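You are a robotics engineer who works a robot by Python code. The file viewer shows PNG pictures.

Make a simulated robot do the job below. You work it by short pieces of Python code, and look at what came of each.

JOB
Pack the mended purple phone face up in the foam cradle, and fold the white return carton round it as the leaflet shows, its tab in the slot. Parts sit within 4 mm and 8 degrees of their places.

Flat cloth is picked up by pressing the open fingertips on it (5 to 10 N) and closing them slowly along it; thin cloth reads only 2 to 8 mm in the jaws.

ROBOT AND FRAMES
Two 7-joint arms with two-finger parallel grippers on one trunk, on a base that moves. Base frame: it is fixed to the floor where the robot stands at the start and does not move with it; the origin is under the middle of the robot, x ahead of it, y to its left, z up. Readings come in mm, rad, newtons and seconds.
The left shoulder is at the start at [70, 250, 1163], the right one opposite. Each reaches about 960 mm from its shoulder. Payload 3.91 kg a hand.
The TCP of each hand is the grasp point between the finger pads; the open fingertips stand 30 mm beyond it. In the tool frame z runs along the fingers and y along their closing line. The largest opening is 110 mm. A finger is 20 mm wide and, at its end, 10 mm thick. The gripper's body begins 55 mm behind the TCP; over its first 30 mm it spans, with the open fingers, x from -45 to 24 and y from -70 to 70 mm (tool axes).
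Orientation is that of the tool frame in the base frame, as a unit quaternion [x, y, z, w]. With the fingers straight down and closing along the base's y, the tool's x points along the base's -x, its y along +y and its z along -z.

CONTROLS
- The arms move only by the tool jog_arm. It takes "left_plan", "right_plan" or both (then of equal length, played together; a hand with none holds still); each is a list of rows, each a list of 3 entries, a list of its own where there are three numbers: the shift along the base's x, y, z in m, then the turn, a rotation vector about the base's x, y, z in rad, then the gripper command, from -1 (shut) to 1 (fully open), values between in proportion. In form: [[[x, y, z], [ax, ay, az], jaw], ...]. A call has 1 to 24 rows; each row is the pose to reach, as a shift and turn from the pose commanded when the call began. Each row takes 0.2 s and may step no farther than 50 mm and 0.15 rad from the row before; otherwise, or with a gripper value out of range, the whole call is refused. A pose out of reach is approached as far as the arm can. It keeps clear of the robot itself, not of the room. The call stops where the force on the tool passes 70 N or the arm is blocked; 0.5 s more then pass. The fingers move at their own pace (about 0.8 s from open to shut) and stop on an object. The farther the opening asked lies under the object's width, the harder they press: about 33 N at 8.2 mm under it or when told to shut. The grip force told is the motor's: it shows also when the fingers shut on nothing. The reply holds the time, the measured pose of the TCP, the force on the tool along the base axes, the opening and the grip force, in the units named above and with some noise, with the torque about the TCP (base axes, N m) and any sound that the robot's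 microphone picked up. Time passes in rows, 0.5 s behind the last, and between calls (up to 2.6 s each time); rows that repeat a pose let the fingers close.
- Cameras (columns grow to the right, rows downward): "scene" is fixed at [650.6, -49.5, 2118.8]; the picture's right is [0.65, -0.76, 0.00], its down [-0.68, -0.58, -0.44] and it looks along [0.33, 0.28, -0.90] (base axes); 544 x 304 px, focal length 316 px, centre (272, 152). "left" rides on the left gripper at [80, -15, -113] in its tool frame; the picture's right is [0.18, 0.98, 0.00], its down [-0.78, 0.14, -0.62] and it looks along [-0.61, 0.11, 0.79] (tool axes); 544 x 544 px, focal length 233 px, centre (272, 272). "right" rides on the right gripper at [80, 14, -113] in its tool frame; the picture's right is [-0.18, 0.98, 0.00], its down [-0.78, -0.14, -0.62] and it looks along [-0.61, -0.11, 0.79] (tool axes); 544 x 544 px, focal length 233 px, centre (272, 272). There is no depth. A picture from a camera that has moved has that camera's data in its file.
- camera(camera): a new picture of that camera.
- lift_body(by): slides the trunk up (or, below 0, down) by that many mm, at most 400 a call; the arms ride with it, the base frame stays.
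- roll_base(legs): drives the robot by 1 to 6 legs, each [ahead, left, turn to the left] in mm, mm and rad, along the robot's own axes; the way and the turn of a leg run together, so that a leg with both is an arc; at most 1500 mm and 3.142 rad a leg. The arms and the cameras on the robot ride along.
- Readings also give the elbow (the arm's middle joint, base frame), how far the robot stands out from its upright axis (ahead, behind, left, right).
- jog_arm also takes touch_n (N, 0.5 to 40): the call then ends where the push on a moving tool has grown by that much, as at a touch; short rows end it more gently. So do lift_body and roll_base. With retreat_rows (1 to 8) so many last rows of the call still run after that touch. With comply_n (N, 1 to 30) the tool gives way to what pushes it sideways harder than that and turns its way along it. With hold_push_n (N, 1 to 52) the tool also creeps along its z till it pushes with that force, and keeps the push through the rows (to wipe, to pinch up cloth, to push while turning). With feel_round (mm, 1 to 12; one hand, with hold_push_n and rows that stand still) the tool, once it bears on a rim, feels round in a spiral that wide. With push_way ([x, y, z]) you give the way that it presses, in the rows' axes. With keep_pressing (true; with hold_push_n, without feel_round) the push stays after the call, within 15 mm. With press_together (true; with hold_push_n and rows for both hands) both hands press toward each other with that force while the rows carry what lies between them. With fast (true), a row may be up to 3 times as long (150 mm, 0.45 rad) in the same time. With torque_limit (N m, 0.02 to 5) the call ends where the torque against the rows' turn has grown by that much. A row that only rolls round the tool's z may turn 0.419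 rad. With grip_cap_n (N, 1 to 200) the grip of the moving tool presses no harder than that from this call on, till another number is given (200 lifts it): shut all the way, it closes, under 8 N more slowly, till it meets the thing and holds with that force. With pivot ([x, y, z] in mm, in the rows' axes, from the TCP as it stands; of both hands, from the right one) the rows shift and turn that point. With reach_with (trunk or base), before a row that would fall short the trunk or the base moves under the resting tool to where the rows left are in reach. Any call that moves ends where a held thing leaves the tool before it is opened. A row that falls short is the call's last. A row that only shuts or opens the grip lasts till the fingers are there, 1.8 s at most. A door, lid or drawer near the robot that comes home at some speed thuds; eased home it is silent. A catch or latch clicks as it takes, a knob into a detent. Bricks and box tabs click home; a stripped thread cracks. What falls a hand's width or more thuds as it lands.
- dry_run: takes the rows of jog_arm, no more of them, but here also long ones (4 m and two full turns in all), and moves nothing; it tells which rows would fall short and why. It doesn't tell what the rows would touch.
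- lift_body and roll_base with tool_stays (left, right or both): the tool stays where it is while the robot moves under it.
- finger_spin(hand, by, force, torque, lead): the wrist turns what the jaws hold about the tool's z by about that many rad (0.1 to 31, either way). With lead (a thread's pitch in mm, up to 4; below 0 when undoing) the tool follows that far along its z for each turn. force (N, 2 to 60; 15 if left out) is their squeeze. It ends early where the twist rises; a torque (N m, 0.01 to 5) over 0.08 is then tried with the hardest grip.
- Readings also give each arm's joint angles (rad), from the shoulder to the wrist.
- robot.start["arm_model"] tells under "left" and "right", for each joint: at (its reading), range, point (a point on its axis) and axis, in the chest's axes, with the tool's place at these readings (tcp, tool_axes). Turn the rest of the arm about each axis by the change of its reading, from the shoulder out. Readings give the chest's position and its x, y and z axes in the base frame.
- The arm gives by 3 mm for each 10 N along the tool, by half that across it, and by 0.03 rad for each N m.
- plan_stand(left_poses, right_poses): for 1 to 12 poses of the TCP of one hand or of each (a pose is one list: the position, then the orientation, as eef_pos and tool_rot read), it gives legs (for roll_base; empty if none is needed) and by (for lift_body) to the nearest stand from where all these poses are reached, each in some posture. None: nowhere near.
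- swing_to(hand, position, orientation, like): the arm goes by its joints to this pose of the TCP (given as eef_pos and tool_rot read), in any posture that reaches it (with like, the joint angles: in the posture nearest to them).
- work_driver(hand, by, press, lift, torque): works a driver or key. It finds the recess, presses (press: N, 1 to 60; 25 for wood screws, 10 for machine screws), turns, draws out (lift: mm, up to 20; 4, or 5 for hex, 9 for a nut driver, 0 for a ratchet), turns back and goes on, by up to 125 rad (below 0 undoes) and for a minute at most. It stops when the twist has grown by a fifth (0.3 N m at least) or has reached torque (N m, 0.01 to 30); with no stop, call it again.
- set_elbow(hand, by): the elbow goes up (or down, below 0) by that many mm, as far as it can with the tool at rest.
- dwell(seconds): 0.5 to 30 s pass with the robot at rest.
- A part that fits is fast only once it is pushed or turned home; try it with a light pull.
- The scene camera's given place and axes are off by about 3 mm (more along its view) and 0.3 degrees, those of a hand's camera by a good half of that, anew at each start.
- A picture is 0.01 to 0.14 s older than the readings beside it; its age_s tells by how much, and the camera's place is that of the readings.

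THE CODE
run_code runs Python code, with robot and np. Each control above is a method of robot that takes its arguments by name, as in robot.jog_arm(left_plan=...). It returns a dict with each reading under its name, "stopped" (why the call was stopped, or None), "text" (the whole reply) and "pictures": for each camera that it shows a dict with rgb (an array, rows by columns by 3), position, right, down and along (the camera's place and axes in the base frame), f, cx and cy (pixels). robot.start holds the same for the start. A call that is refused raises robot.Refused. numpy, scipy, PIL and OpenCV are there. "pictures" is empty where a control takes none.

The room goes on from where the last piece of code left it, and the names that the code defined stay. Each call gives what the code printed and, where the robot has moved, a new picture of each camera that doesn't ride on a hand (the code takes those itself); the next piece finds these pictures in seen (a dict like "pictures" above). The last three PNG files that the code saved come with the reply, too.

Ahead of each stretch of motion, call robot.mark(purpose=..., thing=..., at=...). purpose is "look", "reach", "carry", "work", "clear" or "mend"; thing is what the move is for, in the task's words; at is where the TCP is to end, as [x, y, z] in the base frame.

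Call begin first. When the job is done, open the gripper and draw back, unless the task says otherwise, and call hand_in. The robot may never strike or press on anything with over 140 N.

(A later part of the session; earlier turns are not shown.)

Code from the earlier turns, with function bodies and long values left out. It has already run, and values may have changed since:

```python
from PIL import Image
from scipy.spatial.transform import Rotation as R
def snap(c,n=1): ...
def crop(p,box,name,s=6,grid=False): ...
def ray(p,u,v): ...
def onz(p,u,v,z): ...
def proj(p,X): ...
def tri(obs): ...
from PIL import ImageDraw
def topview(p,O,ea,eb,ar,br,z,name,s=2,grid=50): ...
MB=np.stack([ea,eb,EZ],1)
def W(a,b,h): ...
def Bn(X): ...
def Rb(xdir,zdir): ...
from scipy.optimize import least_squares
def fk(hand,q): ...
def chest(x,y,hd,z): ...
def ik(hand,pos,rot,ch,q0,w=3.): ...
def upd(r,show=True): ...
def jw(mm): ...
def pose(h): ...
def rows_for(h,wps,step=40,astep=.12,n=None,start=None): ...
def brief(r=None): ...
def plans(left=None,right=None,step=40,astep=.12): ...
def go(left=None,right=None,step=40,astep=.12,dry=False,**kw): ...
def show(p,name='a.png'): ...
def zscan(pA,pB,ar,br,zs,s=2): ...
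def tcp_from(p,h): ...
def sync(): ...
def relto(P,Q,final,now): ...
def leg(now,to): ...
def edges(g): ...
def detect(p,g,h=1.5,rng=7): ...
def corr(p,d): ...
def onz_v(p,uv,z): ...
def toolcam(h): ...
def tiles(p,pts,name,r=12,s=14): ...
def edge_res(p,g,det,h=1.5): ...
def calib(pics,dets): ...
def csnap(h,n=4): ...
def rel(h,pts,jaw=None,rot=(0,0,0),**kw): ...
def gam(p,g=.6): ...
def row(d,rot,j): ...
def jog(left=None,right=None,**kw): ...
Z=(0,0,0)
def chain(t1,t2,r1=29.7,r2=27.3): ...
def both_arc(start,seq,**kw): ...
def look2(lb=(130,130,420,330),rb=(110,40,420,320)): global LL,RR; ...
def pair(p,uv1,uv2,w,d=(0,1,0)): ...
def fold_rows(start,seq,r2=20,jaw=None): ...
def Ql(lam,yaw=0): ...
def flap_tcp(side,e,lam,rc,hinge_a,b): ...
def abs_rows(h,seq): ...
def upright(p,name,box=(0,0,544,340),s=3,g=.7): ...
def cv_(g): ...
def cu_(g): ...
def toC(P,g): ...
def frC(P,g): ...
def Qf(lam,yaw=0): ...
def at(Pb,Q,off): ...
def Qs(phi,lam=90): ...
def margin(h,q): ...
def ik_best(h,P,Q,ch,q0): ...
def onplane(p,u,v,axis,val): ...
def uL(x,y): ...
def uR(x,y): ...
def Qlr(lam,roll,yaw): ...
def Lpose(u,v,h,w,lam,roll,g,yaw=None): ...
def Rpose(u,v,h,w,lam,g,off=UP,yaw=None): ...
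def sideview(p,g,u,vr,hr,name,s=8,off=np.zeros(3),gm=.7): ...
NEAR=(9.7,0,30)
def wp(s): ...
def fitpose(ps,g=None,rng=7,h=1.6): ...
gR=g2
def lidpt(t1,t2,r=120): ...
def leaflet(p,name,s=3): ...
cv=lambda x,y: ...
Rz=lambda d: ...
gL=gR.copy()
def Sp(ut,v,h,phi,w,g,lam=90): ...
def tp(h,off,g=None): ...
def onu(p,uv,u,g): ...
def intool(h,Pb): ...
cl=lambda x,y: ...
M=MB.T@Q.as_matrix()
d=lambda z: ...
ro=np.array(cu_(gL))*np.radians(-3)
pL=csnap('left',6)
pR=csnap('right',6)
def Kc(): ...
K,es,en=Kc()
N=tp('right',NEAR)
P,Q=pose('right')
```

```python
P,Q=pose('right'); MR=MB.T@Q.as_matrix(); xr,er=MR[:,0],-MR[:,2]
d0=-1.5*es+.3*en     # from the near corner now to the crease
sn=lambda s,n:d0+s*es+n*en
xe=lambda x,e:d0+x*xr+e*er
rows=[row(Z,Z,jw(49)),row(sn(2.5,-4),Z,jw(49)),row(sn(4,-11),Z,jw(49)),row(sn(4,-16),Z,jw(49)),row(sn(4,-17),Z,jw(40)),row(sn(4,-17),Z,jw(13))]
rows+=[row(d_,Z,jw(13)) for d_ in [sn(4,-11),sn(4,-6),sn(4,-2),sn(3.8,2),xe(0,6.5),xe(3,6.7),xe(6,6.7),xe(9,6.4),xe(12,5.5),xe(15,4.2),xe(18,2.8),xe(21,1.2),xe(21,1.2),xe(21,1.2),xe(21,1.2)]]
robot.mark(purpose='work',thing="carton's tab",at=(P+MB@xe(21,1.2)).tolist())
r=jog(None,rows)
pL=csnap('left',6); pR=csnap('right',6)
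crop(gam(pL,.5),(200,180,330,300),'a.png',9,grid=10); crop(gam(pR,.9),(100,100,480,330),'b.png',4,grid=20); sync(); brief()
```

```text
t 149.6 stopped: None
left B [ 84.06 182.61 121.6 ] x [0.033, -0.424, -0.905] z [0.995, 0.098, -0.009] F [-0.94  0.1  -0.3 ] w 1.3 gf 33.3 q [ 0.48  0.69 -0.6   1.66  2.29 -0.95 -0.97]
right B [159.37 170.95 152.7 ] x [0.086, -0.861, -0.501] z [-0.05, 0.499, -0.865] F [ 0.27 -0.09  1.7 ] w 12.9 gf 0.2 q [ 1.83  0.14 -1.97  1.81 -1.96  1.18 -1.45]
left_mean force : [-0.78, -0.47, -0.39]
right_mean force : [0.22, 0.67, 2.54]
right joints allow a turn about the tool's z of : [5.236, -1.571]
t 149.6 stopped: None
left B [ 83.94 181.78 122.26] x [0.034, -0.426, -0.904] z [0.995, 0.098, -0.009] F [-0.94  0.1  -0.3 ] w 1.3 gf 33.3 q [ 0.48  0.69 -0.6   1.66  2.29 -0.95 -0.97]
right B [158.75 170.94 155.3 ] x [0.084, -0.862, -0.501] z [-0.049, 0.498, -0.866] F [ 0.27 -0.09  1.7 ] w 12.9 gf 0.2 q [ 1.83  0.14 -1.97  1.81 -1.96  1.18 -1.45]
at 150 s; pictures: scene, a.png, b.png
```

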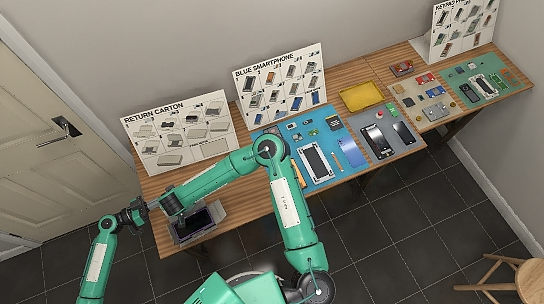

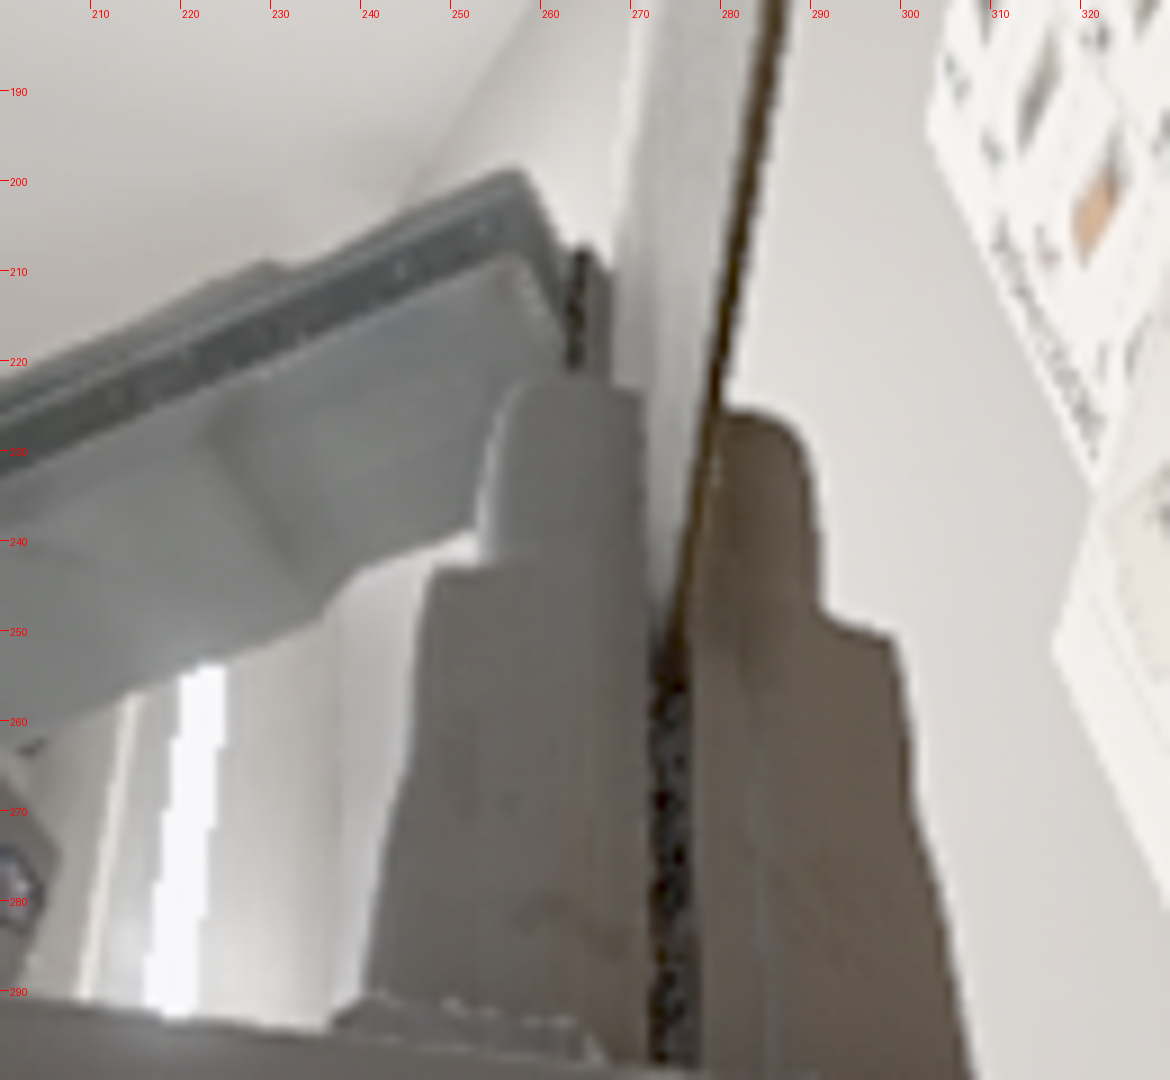

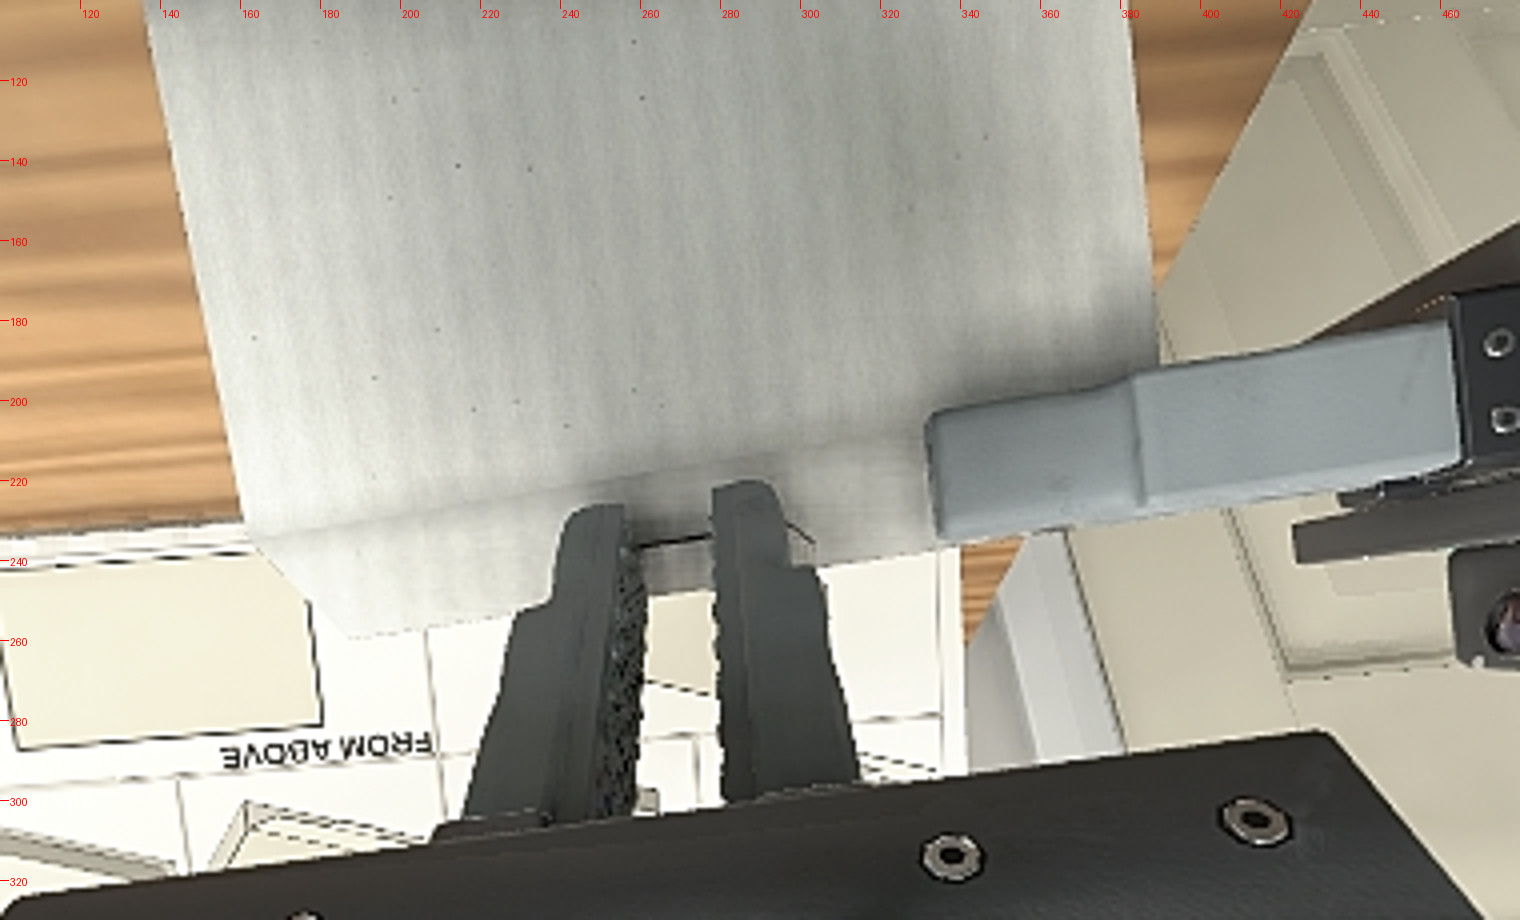

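```python
cv2_=lambda x,y:(100+x/4,100+y/4)
def ontoolz(p,h,uv,z):
    P,Q=pose(h); o,d=ray(p,*uv); o=Q.inv().apply(o-P); d=Q.inv().apply(d); return o+d*(z-o[2])/d[2]
for nm,uv,z in [('crease',(680,593),31),('tip',(675,541),30.7),('near L',(712,489),30),('near R',(623,505),30)]:
    print(nm,ontoolz(pR,'right',cv2_(*uv),z))
A=pair(pR,cv2_(1060,528),cv2_(350,639),130,cu_(gR)); print(intool('right',A))
K,es,en=Kc(); print('kin',intool('right',K),intool('right',K+3*es))
cl2=lambda x,y:(200+x/9,180+y/9)
print('far end of tab tip in left tool',ontoolz(pL,'left',cl2(582,248),70.5+17))
print('near corner of right fingers in left tool',ontoolz(pL,'left',cl2(515,170),70.5+14), intool('left',tp('right',(9.7,-14,30))))
```

```text
crease [-9.41 -1.32 31.  ]
tip [ 1.01 -0.25 30.7 ]
near L [ 9.63  7.44 30.  ]
near R [ 9.39 -7.29 30.  ]
[-11.23   0.1   35.87]
kin [-8.16  2.81 31.79] [-10.63   2.79  30.08]
far end of tab tip in left tool [-3.94 -5.41 87.5 ]
near corner of right fingers in left tool [  3.86 -13.09  84.5 ] [  2.26 -11.71  87.34]
at 150 s; pictures: none, as the robot has not moved
```

```python
P,Q=pose('right'); x2=lambda x,e:x*xr+e*er
rows=[row(x2(*d_),Z,jw(13)) for d_ in [(2.5,-.3),(5,-1.2),(6.2,-3),(6.4,-4.6),(6.4,-6),(6.4,-6),(6.4,-6),(6.4,-6)]]
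robot.mark(purpose='work',thing="carton's tab",at=(P+MB@x2(6.4,-6)).tolist())
r=jog(None,rows)
pL=csnap('left',6); pR=csnap('right',6)
crop(gam(pL,.5),(200,180,330,300),'a.png',9,grid=10); crop(gam(pR,.9),(100,100,480,330),'b.png',4,grid=20); sync()
```

```text
t 151.3 stopped: None
left B [ 84.47 183.36 120.8 ] x [0.033, -0.426, -0.904] z [0.994, 0.104, -0.013] F [-0.7   1.88  0.5 ] w 1.3 gf 32.8 q [ 0.48  0.7  -0.6   1.67  2.29 -0.94 -0.97]
right B [158.4  167.69 145.9 ] x [0.086, -0.86, -0.502] z [-0.049, 0.5, -0.865] F [-0.02 -2.24  4.7 ] w 13.0 gf 0.0 q [ 1.83  0.14 -1.97  1.82 -1.98  1.18 -1.43]
left_mean force : [0.06, 2.03, -0.12]
right_mean force : [-0.29, -1.88, 4.48]
right joints allow a turn about the tool's z of : [5.236, -1.745]
at 151 s; pictures: scene, a.png, b.png
```

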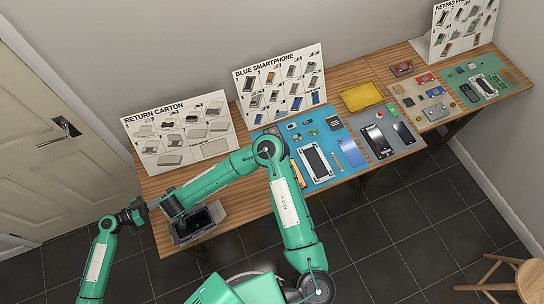

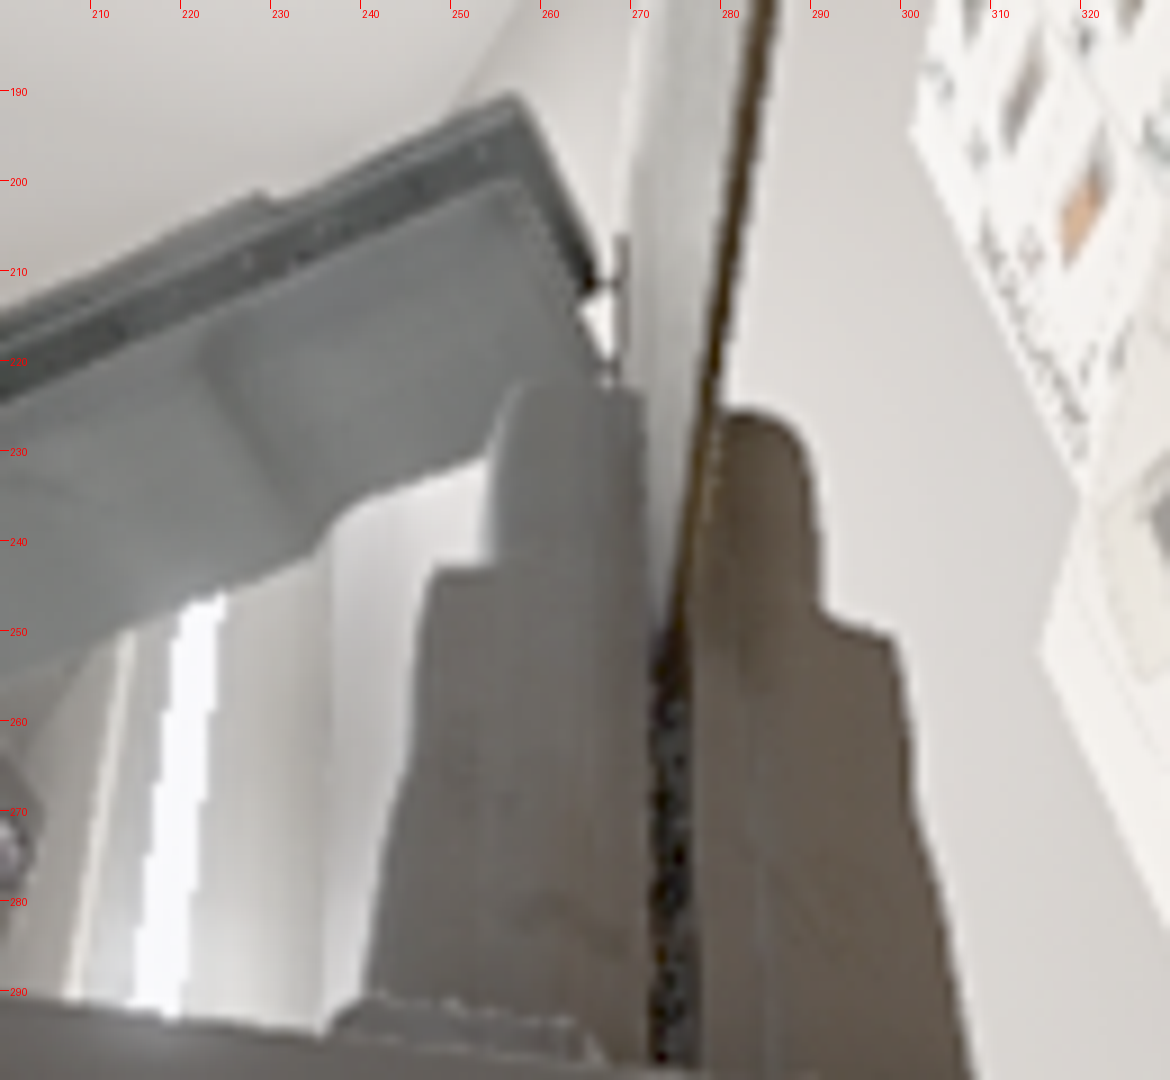

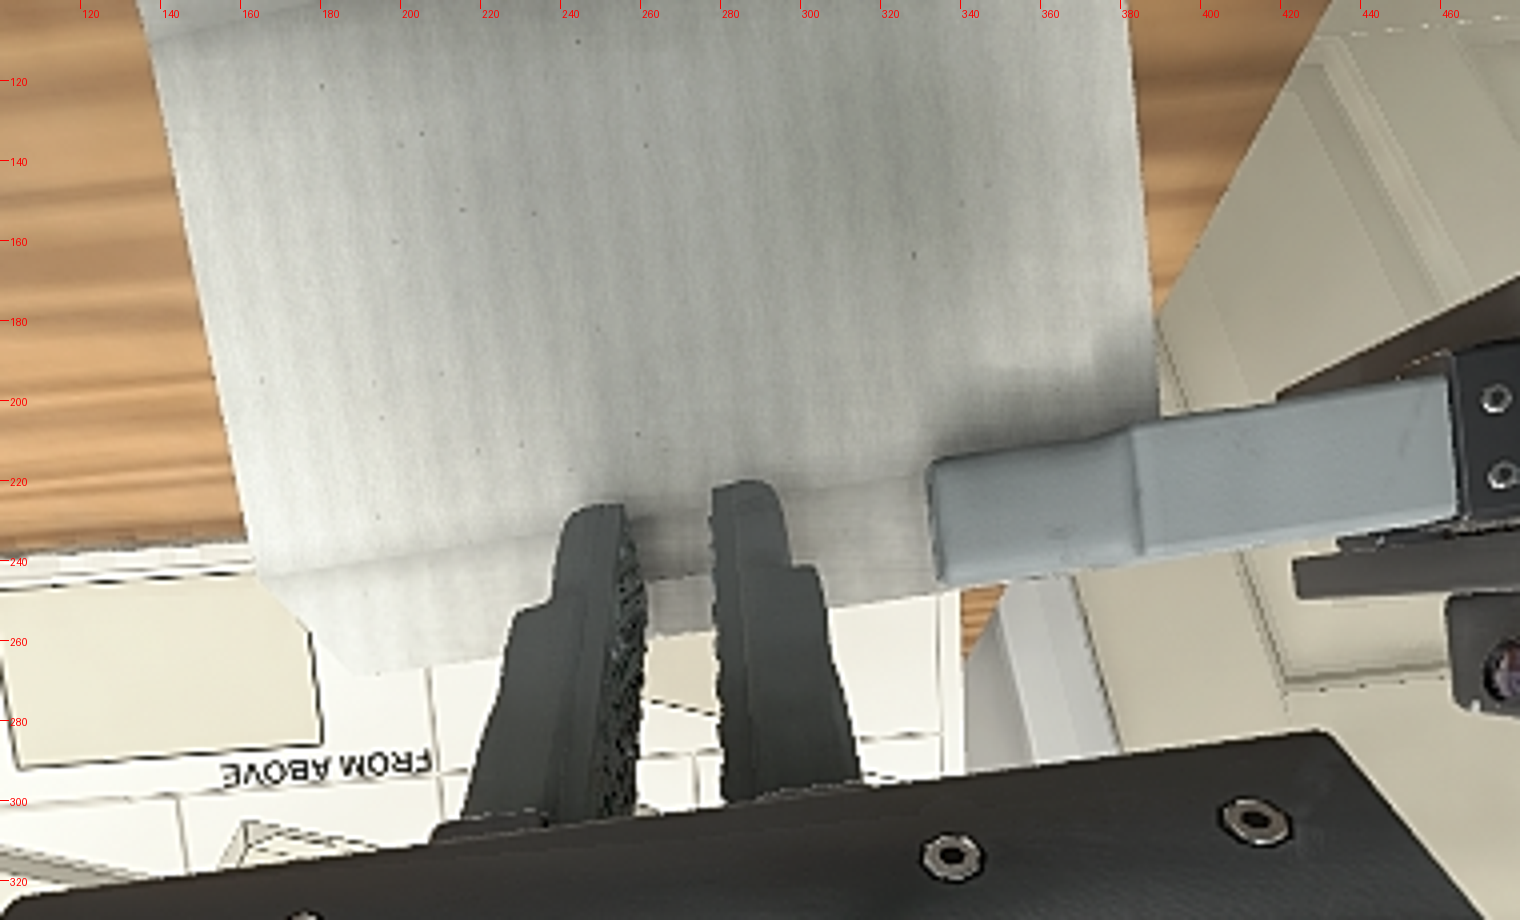

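```python
print('tab tip pressed',ontoolz(pL,'left',cl2(622,234),70.5+17))
P,Q=pose('right')
rows=[row(x2(*d_),Z,jw(13)) for d_ in [(0,5),(1,12),(4,22),(10,30)]]
robot.mark(purpose='clear',thing="carton's tab",at=(P+MB@x2(10,30)).tolist())
r=jog(None,rows)
pL=csnap('left',8); pR=csnap('right',8)
crop(gam(pL,.6),(230,185,310,255),'a.png',14,grid=10); crop(gam(pR,.9),(100,100,480,330),'b.png',4,grid=20); sync()
```

```text
tab tip pressed [-1.81 -1.73 87.5 ]
t 152.5 stopped: None
left B [ 84.64 182.11 122.2 ] x [0.035, -0.423, -0.905] z [0.995, 0.096, -0.006] F [-0.4   0.58  0.2 ] w 1.3 gf 33.4 q [ 0.48  0.69 -0.6   1.66  2.3  -0.95 -0.97]
right B [162.24 144.85 166.  ] x [0.086, -0.861, -0.501] z [-0.05, 0.499, -0.865] F [ 0.62 -0.14 -0.8 ] w 13.0 gf 0.0 q [ 1.86  0.15 -1.95  1.89 -1.95  1.21 -1.4 ]
right joints allow a turn about the tool's z of : [5.061, -1.745]
at 153 s; pictures: scene, a.png, b.png
```

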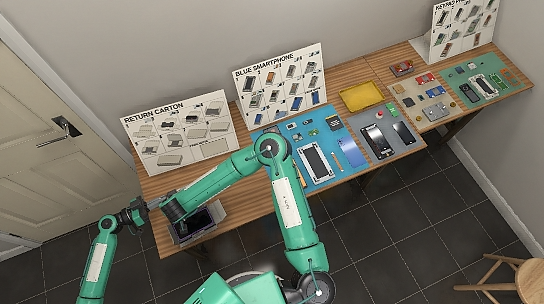

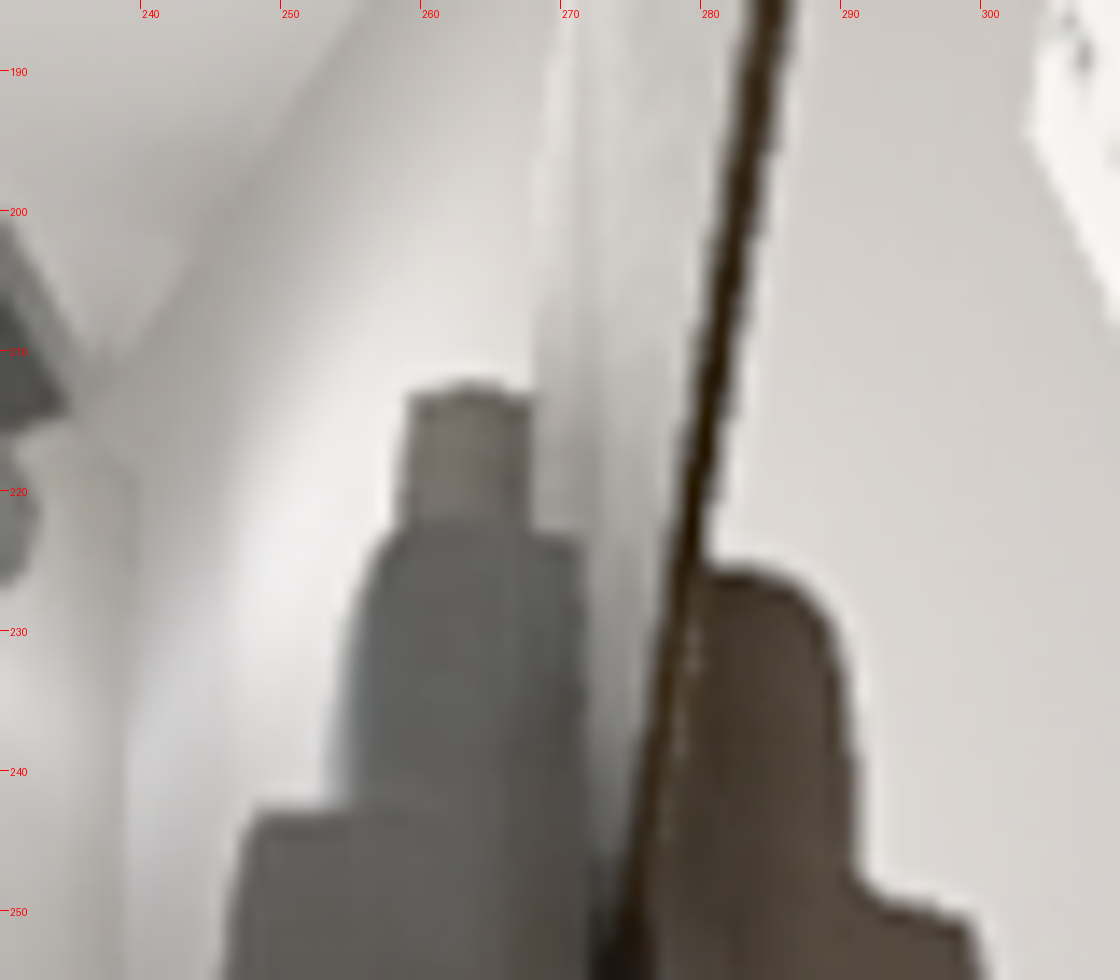

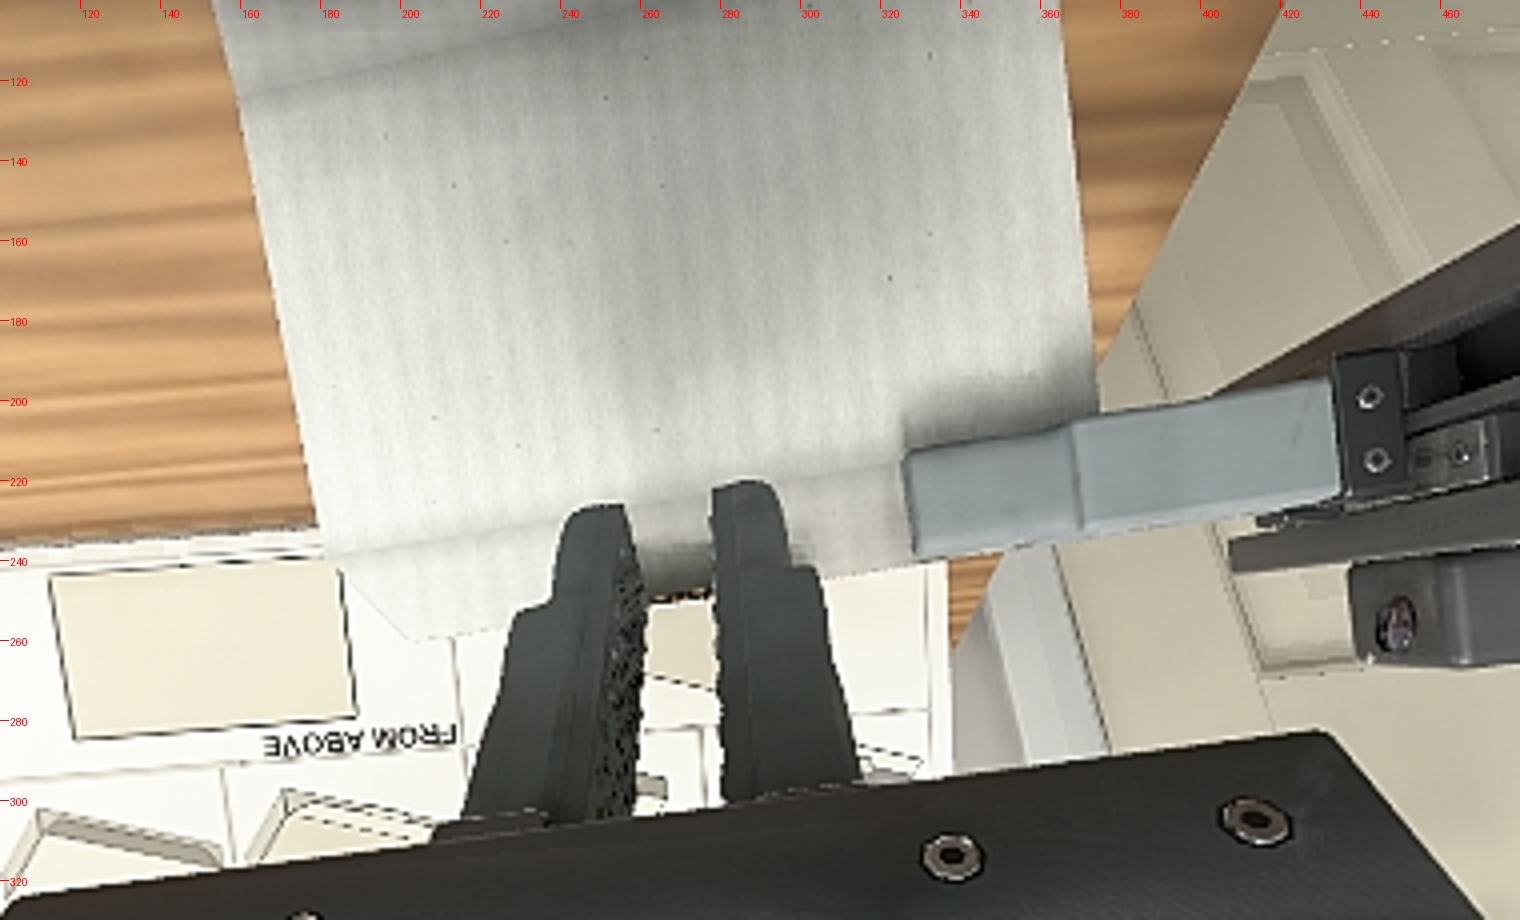

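```python
K,es,en=Kc()
o,d=ray(pR,*cv2_(680,597)); d=-(MB.T@d); print('view angle',np.degrees(np.arctan2(d@en,d@es)))
cl3=lambda x,y:(230+x/14,185+y/14)
print('tip far corner',ontoolz(pL,'left',cl3(410,393),87.5),'barb',ontoolz(pL,'left',cl3(485,380),91.5),'neck',ontoolz(pL,'left',cl3(525,396),89.5))
crop(gam(pR,1),(225,225,325,270),'a.png',14,grid=10)
print(pR['rgb'][240:256,268:273].mean((1,2)).round(0))
for x in (210,215,220,310,315,320): print(x,pR['rgb'][236:264,x-1:x+2].mean((1,2)).round(0).astype(int).tolist())
```

```text
view angle 87.09704235991826
tip far corner [-9.97 -9.41 87.5 ] barb [-9.97 -4.57 91.5 ] neck [-9.73 -1.91 89.5 ]
[ 99.  91.  86.  76.  72.  68.  65.  64.  21.  56. 195. 223. 205. 207. 208. 208.]
210 [219, 222, 226, 232, 236, 239, 240, 239, 238, 240, 239, 240, 242, 242, 240, 241, 242, 242, 241, 243, 243, 244, 245, 238, 248, 247, 247, 247]
215 [221, 224, 228, 232, 233, 236, 236, 233, 236, 236, 235, 234, 236, 235, 235, 236, 237, 238, 238, 238, 237, 240, 222, 250, 249, 249, 249, 249]
220 [217, 225, 229, 232, 232, 233, 234, 233, 236, 239, 238, 235, 239, 238, 237, 240, 241, 239, 240, 242, 242, 221, 250, 247, 247, 247, 247, 246]
310 [199, 199, 194, 197, 203, 202, 198, 193, 229, 235, 232, 233, 234, 234, 235, 235, 236, 236, 236, 237, 237, 237, 238, 239, 240, 241, 241, 242]
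315 [186, 189, 190, 192, 195, 197, 191, 210, 241, 235, 235, 235, 235, 234, 234, 235, 235, 236, 236, 236, 236, 237, 238, 238, 238, 239, 239, 240]
320 [187, 189, 188, 192, 196, 195, 195, 244, 238, 237, 237, 237, 236, 236, 235, 236, 236, 236, 236, 237, 237, 237, 238, 239, 239, 239, 240, 241]
at 153 s; pictures: a.png
```

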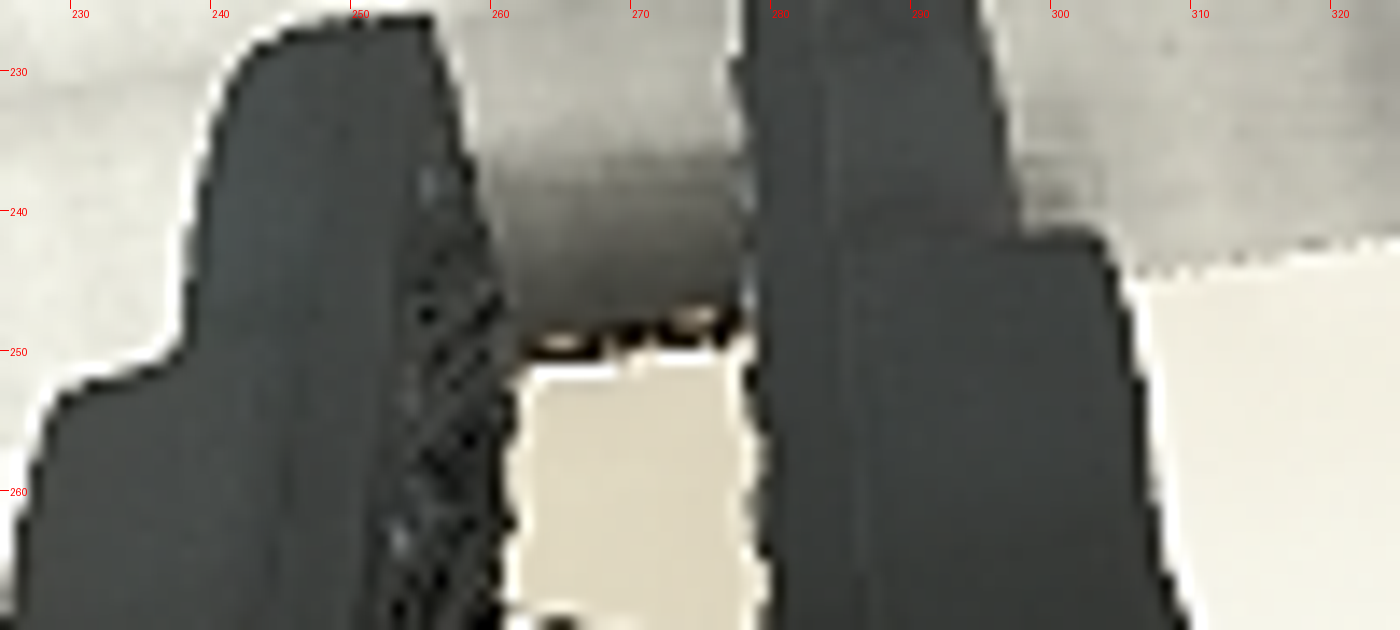

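```python
g1=gR.copy(); g1[:2]=frC((-1,-8,0),gR)[:2]
LEAD=(9.7,8,29)
hov=Rpose(152,2,52,0,45,g1,off=LEAD)
go(right=[wp(Rpose(90,30,115,4,37,g1,off=LEAD)),wp(hov)],step=30,dry=True)
def Qr(lam,yaw): return Ql(-lam,yaw)
def test(h,s):
    p0,r0=pose(h); print(robot.dry_run(**{h+'_plan':abs_rows(h,s)})['text'])
hold=Rpose(0,-28,31,110,45,g1,off=NEAR)
endq=(at(frC((75,-5,17),g1),Qr(45,5.8),NEAR),Qr(45,5.8),1)
test('right',[hov,Rpose(145,2,26,0,45,g1,off=LEAD),Rpose(54,-10,31,0,45,g1,off=LEAD),hold,Rpose(0,-90,50,110,45,g1,off=NEAR),(endq[0]+[60,-30,40],endq[1],1),endq])
top=(at(frC((0,-6,5),g1),Ql(0,5.8),(0,0,30)),Ql(0,5.8),1)
test('left',[Lpose(-105,15,48,0,55,0,g1),Lpose(-54,15,31,0,55,0,g1),Sp(-60,150,40,70,0,g1,70),Sp(-40,60,110,90,0,g1,55),top])
print(MB.T@Qr(45,5.8).as_matrix())
```

```text
8 rows; every row is in reach
every row is in reach
left hand would fall short: row 5 (row 5: the arm would meet the other arm; short by 60.0 mm and 0.436 rad; the last pose is in reach with the trunk moved by 100.0 mm; with reach_with the robot looks for a place from which the rows are in reach)
[[-0.7  -0.1  -0.7 ]
 [-0.07  0.99 -0.07]
 [ 0.71  0.   -0.71]]
at 153 s; pictures: scene
```

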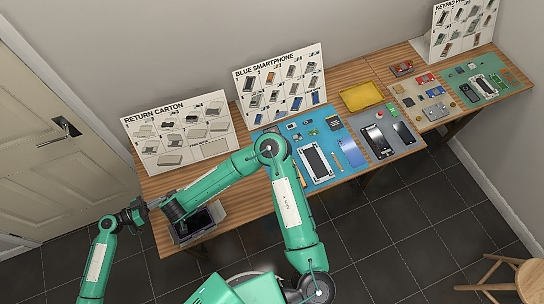

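```python
robot.mark(purpose='reach',thing="carton's right side flap",at=W(*hov[0]).tolist())
r=go(right=[wp(Rpose(90,30,115,4,37,g1,off=LEAD)),wp(hov)],step=30)
pL=csnap('left',6); pR=csnap('right',8); sync(); brief()
show(gam(pR,.8),'a.png'); crop(gam(pR,.8),(250,60,544,330),'b.png',5,grid=20)
```

```text
t 154.7 stopped: None
left B [ 85.17 182.15 122.1 ] x [0.035, -0.423, -0.905] z [0.995, 0.096, -0.006] F [-0.62  0.59 -0.2 ] w 1.3 gf 32.9 q [ 0.48  0.69 -0.6   1.66  2.3  -0.95 -0.97]
right B [325.79  84.88  77.8 ] x [0.074, -0.7, -0.71] z [-0.073, 0.707, -0.704] F [-0.09 -0.27 -0.2 ] w 0.0 gf 26.0 q [ 1.73  0.49 -2.26  2.32 -2.72  1.32 -1.06]
right joints allow a turn about the tool's z of : [4.712, -2.269]
t 154.7 stopped: None
left B [ 85.18 182.11 121.94] x [0.036, -0.425, -0.904] z [0.995, 0.097, -0.007] F [-0.62  0.59 -0.2 ] w 1.3 gf 32.9 q [ 0.48  0.69 -0.6   1.66  2.3  -0.95 -0.97]
right B [326.76  86.65  80.5 ] x [0.073, -0.701, -0.71] z [-0.073, 0.706, -0.704] F [-0.09 -0.27 -0.2 ] w 0.0 gf 26.0 q [ 1.73  0.49 -2.26  2.32 -2.72  1.32 -1.06]
at 155 s; pictures: scene, a.png, b.png
```

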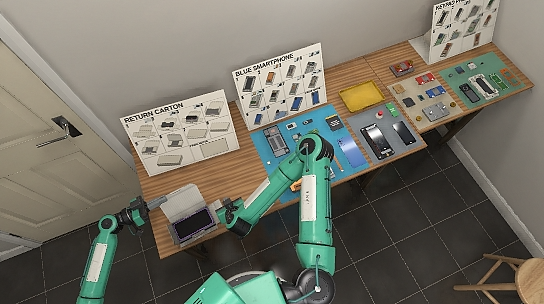

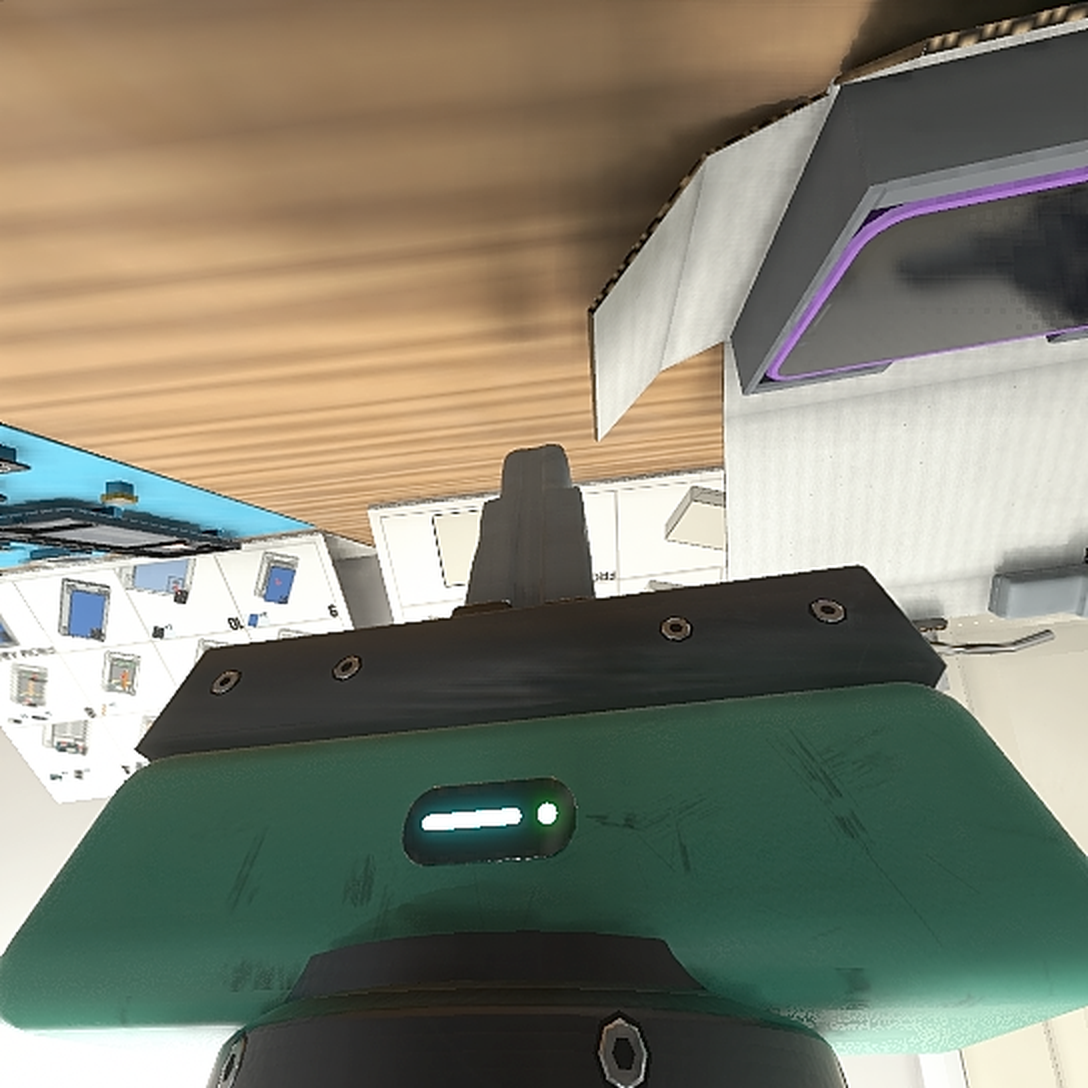

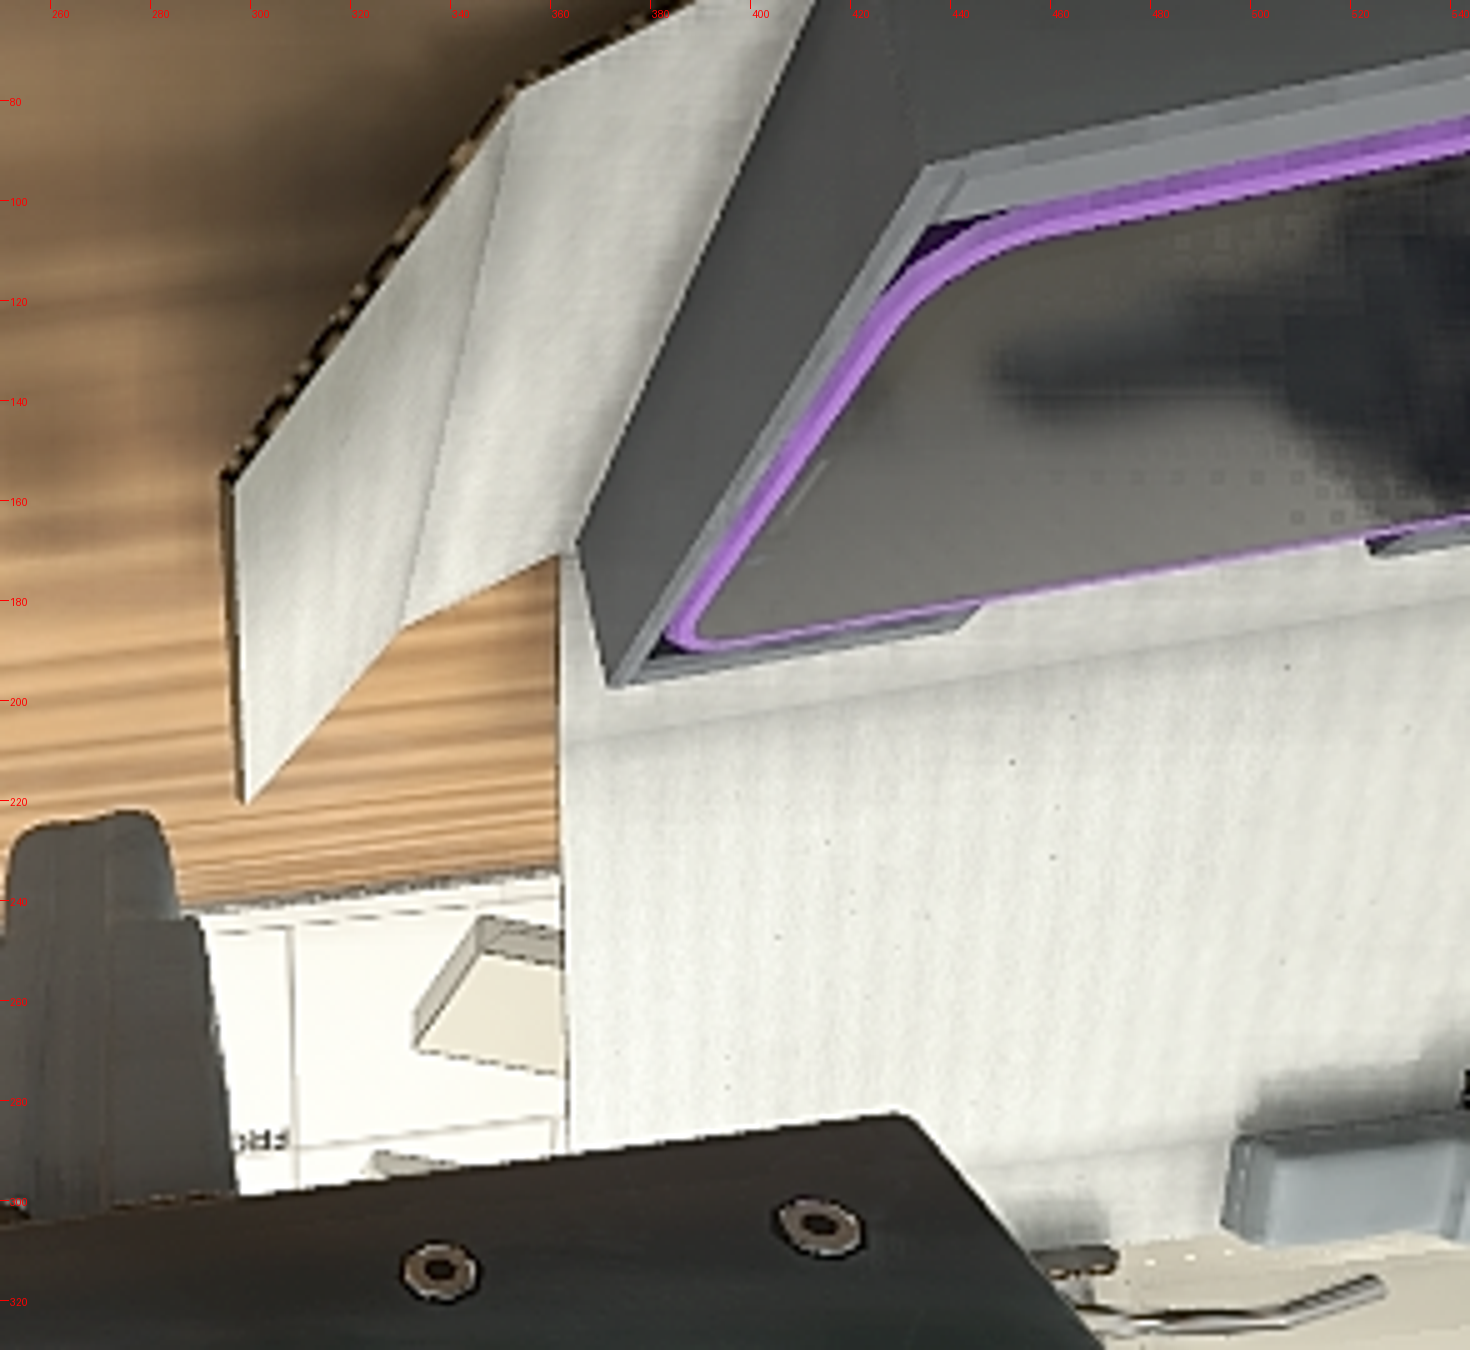

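```python
c5=lambda x,y:(250+x/5,60+y/5)
f_=onplane(pR,830/2,94/2,2,1.5); b_=onplane(pR,*c5(560,553),2,1.5)
print('hinge front',toC(f_,g1),'rear',toC(b_,g1))
print('tip',toC(pair(pR,c5(235,485),c5(246,803),76.4,cv_(g1)),g1),'crease',toC(pair(pR,c5(517,92),c5(402,628),88,cv_(g1)),g1),'hinge',toC(pair(pR,(415,47),c5(560,553),88,cv_(g1)),g1),'cradle top',toC(pair(pR,c5(925,165),c5(609,688),87.5,cv_(g1)),g1))
print('lead corner',tp('right',LEAD,g1))
crop(gam(pR,.6),(384,0,544,120),'a.png',8,grid=10)
```

```text
hinge front [ 82.54 -47.34   1.5 ] rear [79.71 52.73  1.5 ]
tip [139.99 -18.41  47.46] crease [113.06 -13.62  20.14] hinge [ 88.01 -12.99  12.16] cradle top [ 85.76 -14.95  35.  ]
lead corner [153.55   0.62  53.18]
at 155 s; pictures: a.png
```

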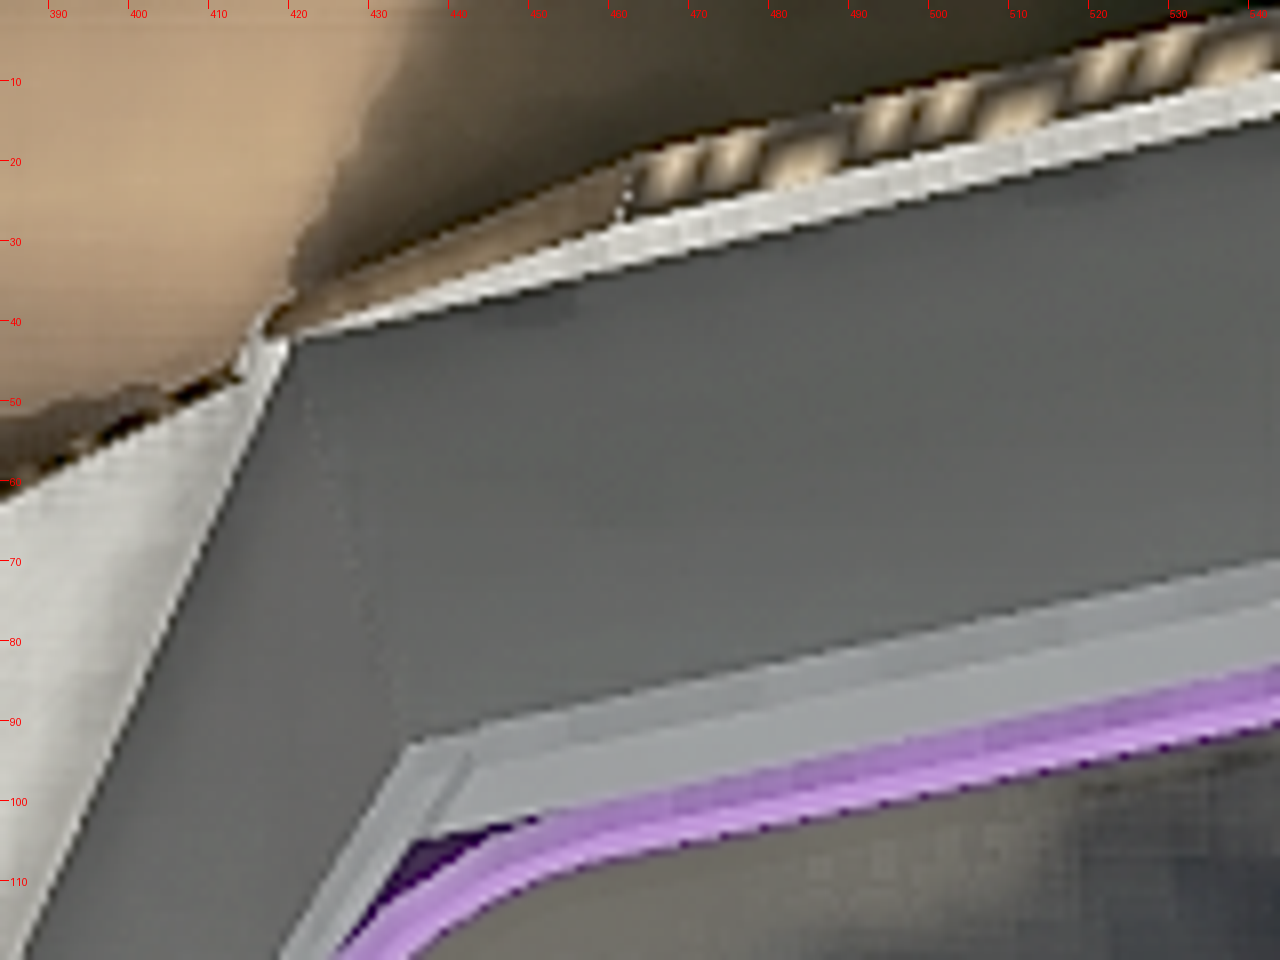

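```python
DIM=dict(U=80.9,V=45.3,sw=29.7,sf=38.8,fw=29.5,bw=31.5,lid=94.2,fl=21.3,tab=9.5)
def cmodel(m):
    D=DIM; rad=np.radians; P={}
    for s,nm in ((-1,'L'),(1,'R')):
        t1,t2=rad(m[nm+'1']),rad(m[nm+'1']+m[nm+'2'])
        a=np.array([D['U'],.75]); b=a+D['sw']*np.array([np.cos(t1),np.sin(t1)]); c=b+D['sf']*np.array([np.cos(t2),np.sin(t2)])
        for e,en_ in ((-1,'f'),(1,'b')):
            P[nm+'h'+en_]=(s*a[0],e*44,a[1]); P[nm+'c'+en_]=(s*b[0],e*44,b[1]); P[nm+'t'+en_]=(s*c[0],e*38.2,c[1])
            P[nm+'crad'+en_]=(s*79+m.get('cu',0),e*43.75+m.get('cv',-1),25)
        t=rad(m['F']); P[nm+'Fh']=(s*D['U'],-D['V'],.75); P[nm+'Ft']=(s*D['U'],-D['V']-D['fw']*np.cos(t),.75+D['fw']*np.sin(t))
        a=np.array([D['V'],.75]); P[nm+'Bh']=(s*D['U'],*a); t=0
        for k,L_,w,n2 in (('B1','bw',D['U'],'Bc'),('B2','lid',D['U'],'lid'),('B3','fl',65,'flap'),('B4','tab',17,'tab')):
            t+=rad(m[k]); a=a+D[L_]*np.array([np.cos(t),np.sin(t)]); P[nm+n2]=(s*w,*a)
            if n2=='flap': P[nm+'neck']=(s*20.5,*a)
    Rm=R.from_euler('ZXY',[m['yaw'],m.get('pitch',0),m.get('roll',0)],degrees=True); o=np.array([0,-D['V'],0])
    return {k:Rm.apply(np.array(v)-o)+Rz(m['yaw']).apply(o)+[m['a'],m['b'],m.get('h',0)] for k,v in P.items()}
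EDG=[(s+a,s+b) for s in 'LR' for a,b in [('hf','cf'),('cf','tf'),('tf','tb'),('tb','cb'),('cb','hb'),('cf','cb'),('hf','hb'),('Fh','Ft'),('Bh','Bc'),('Bc','lid'),('lid','flap'),('neck','tab')]]+[('L'+a,'R'+a) for a in ('Ft','Fh','Bc','lid','flap','tab')]
def cfit(obs,m,free):
    m=dict(m)
    def f(x):
        mm=dict(m); mm.update(zip(free,x)); P=cmodel(mm)
        return np.concatenate([proj(p,W(*P[k]))-np.array(uv) for p,k,uv in obs])
    s=least_squares(f,[m.get(k,0) for k in free]); m.update(zip(free,map(float,s.x)))
    print({k:round(m[k],1) for k in free},'res',np.round(s.fun,1).tolist()); return m
def overlay(p,m,name,box=(0,0,544,544),s=2,gm=.75,rot=False):
    im=Image.fromarray(gam(p,gm)['rgb']).crop(box); im=im.resize((im.width*s,im.height*s),Image.BICUBIC); d=ImageDraw.Draw(im); P=cmodel(m)
    for a,b in EDG:
        if min((W(*P[k])-p['position'])@np.array(p['along']) for k in (a,b))<5: continue
        d.line([tuple((proj(p,W(*P[k]))-box[:2])*s) for k in (a,b)],fill=(255,0,0))
    (im.rotate(180) if rot else im).save(name)
m=dict(a=g1[0],b=g1[1],yaw=5.8,pitch=3,L1=48,L2=48,R1=16,R2=28,F=48,B1=48,B2=12,B3=0,B4=93)
obs=[(pR,'Rhf',(413,46.5)),(pR,'Rhb',c5(560,550)),(pR,'Rcf',c5(512,87)),(pR,'Rcb',c5(400,625)),(pR,'Rtf',c5(229,479)),(pR,'Rtb',c5(242,800)),(pR,'Rcradf',c5(925,165)),(pR,'Rcradb',c5(609,688)),(pR,'RFt',(384+622/8,188/8)),(pR,'RBc',c5(562,748)),(pR,'Lflap',(541,306.5))][:-1]
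m=cfit(obs,m,['a','b','yaw','pitch','h','R1','R2','F','B1'])
overlay(pR,m,'a.png')
K,es,en=Kc(); print(K+3*es,(cmodel(m)['Lflap']+cmodel(m)['Rflap'])/2)
```

```text
{'a': 167.7, 'b': 79.3, 'yaw': 5.7, 'pitch': 3.2, 'h': 2.0, 'R1': 17.0, 'R2': 27.3, 'F': 45.5, 'B1': 52.7} res [1.8, 0.6, 0.8, -0.4, -1.6, 1.4, -1.4, 0.9, 0.2, -0.8, 0.3, 0.2, -0.7, -1.2, -0.1, -1.2, 0.5, 0.1, -0.1, 0.1]
[154.84 195.03 134.41] [157.15 185.07 140.91]
at 155 s; pictures: a.png
```

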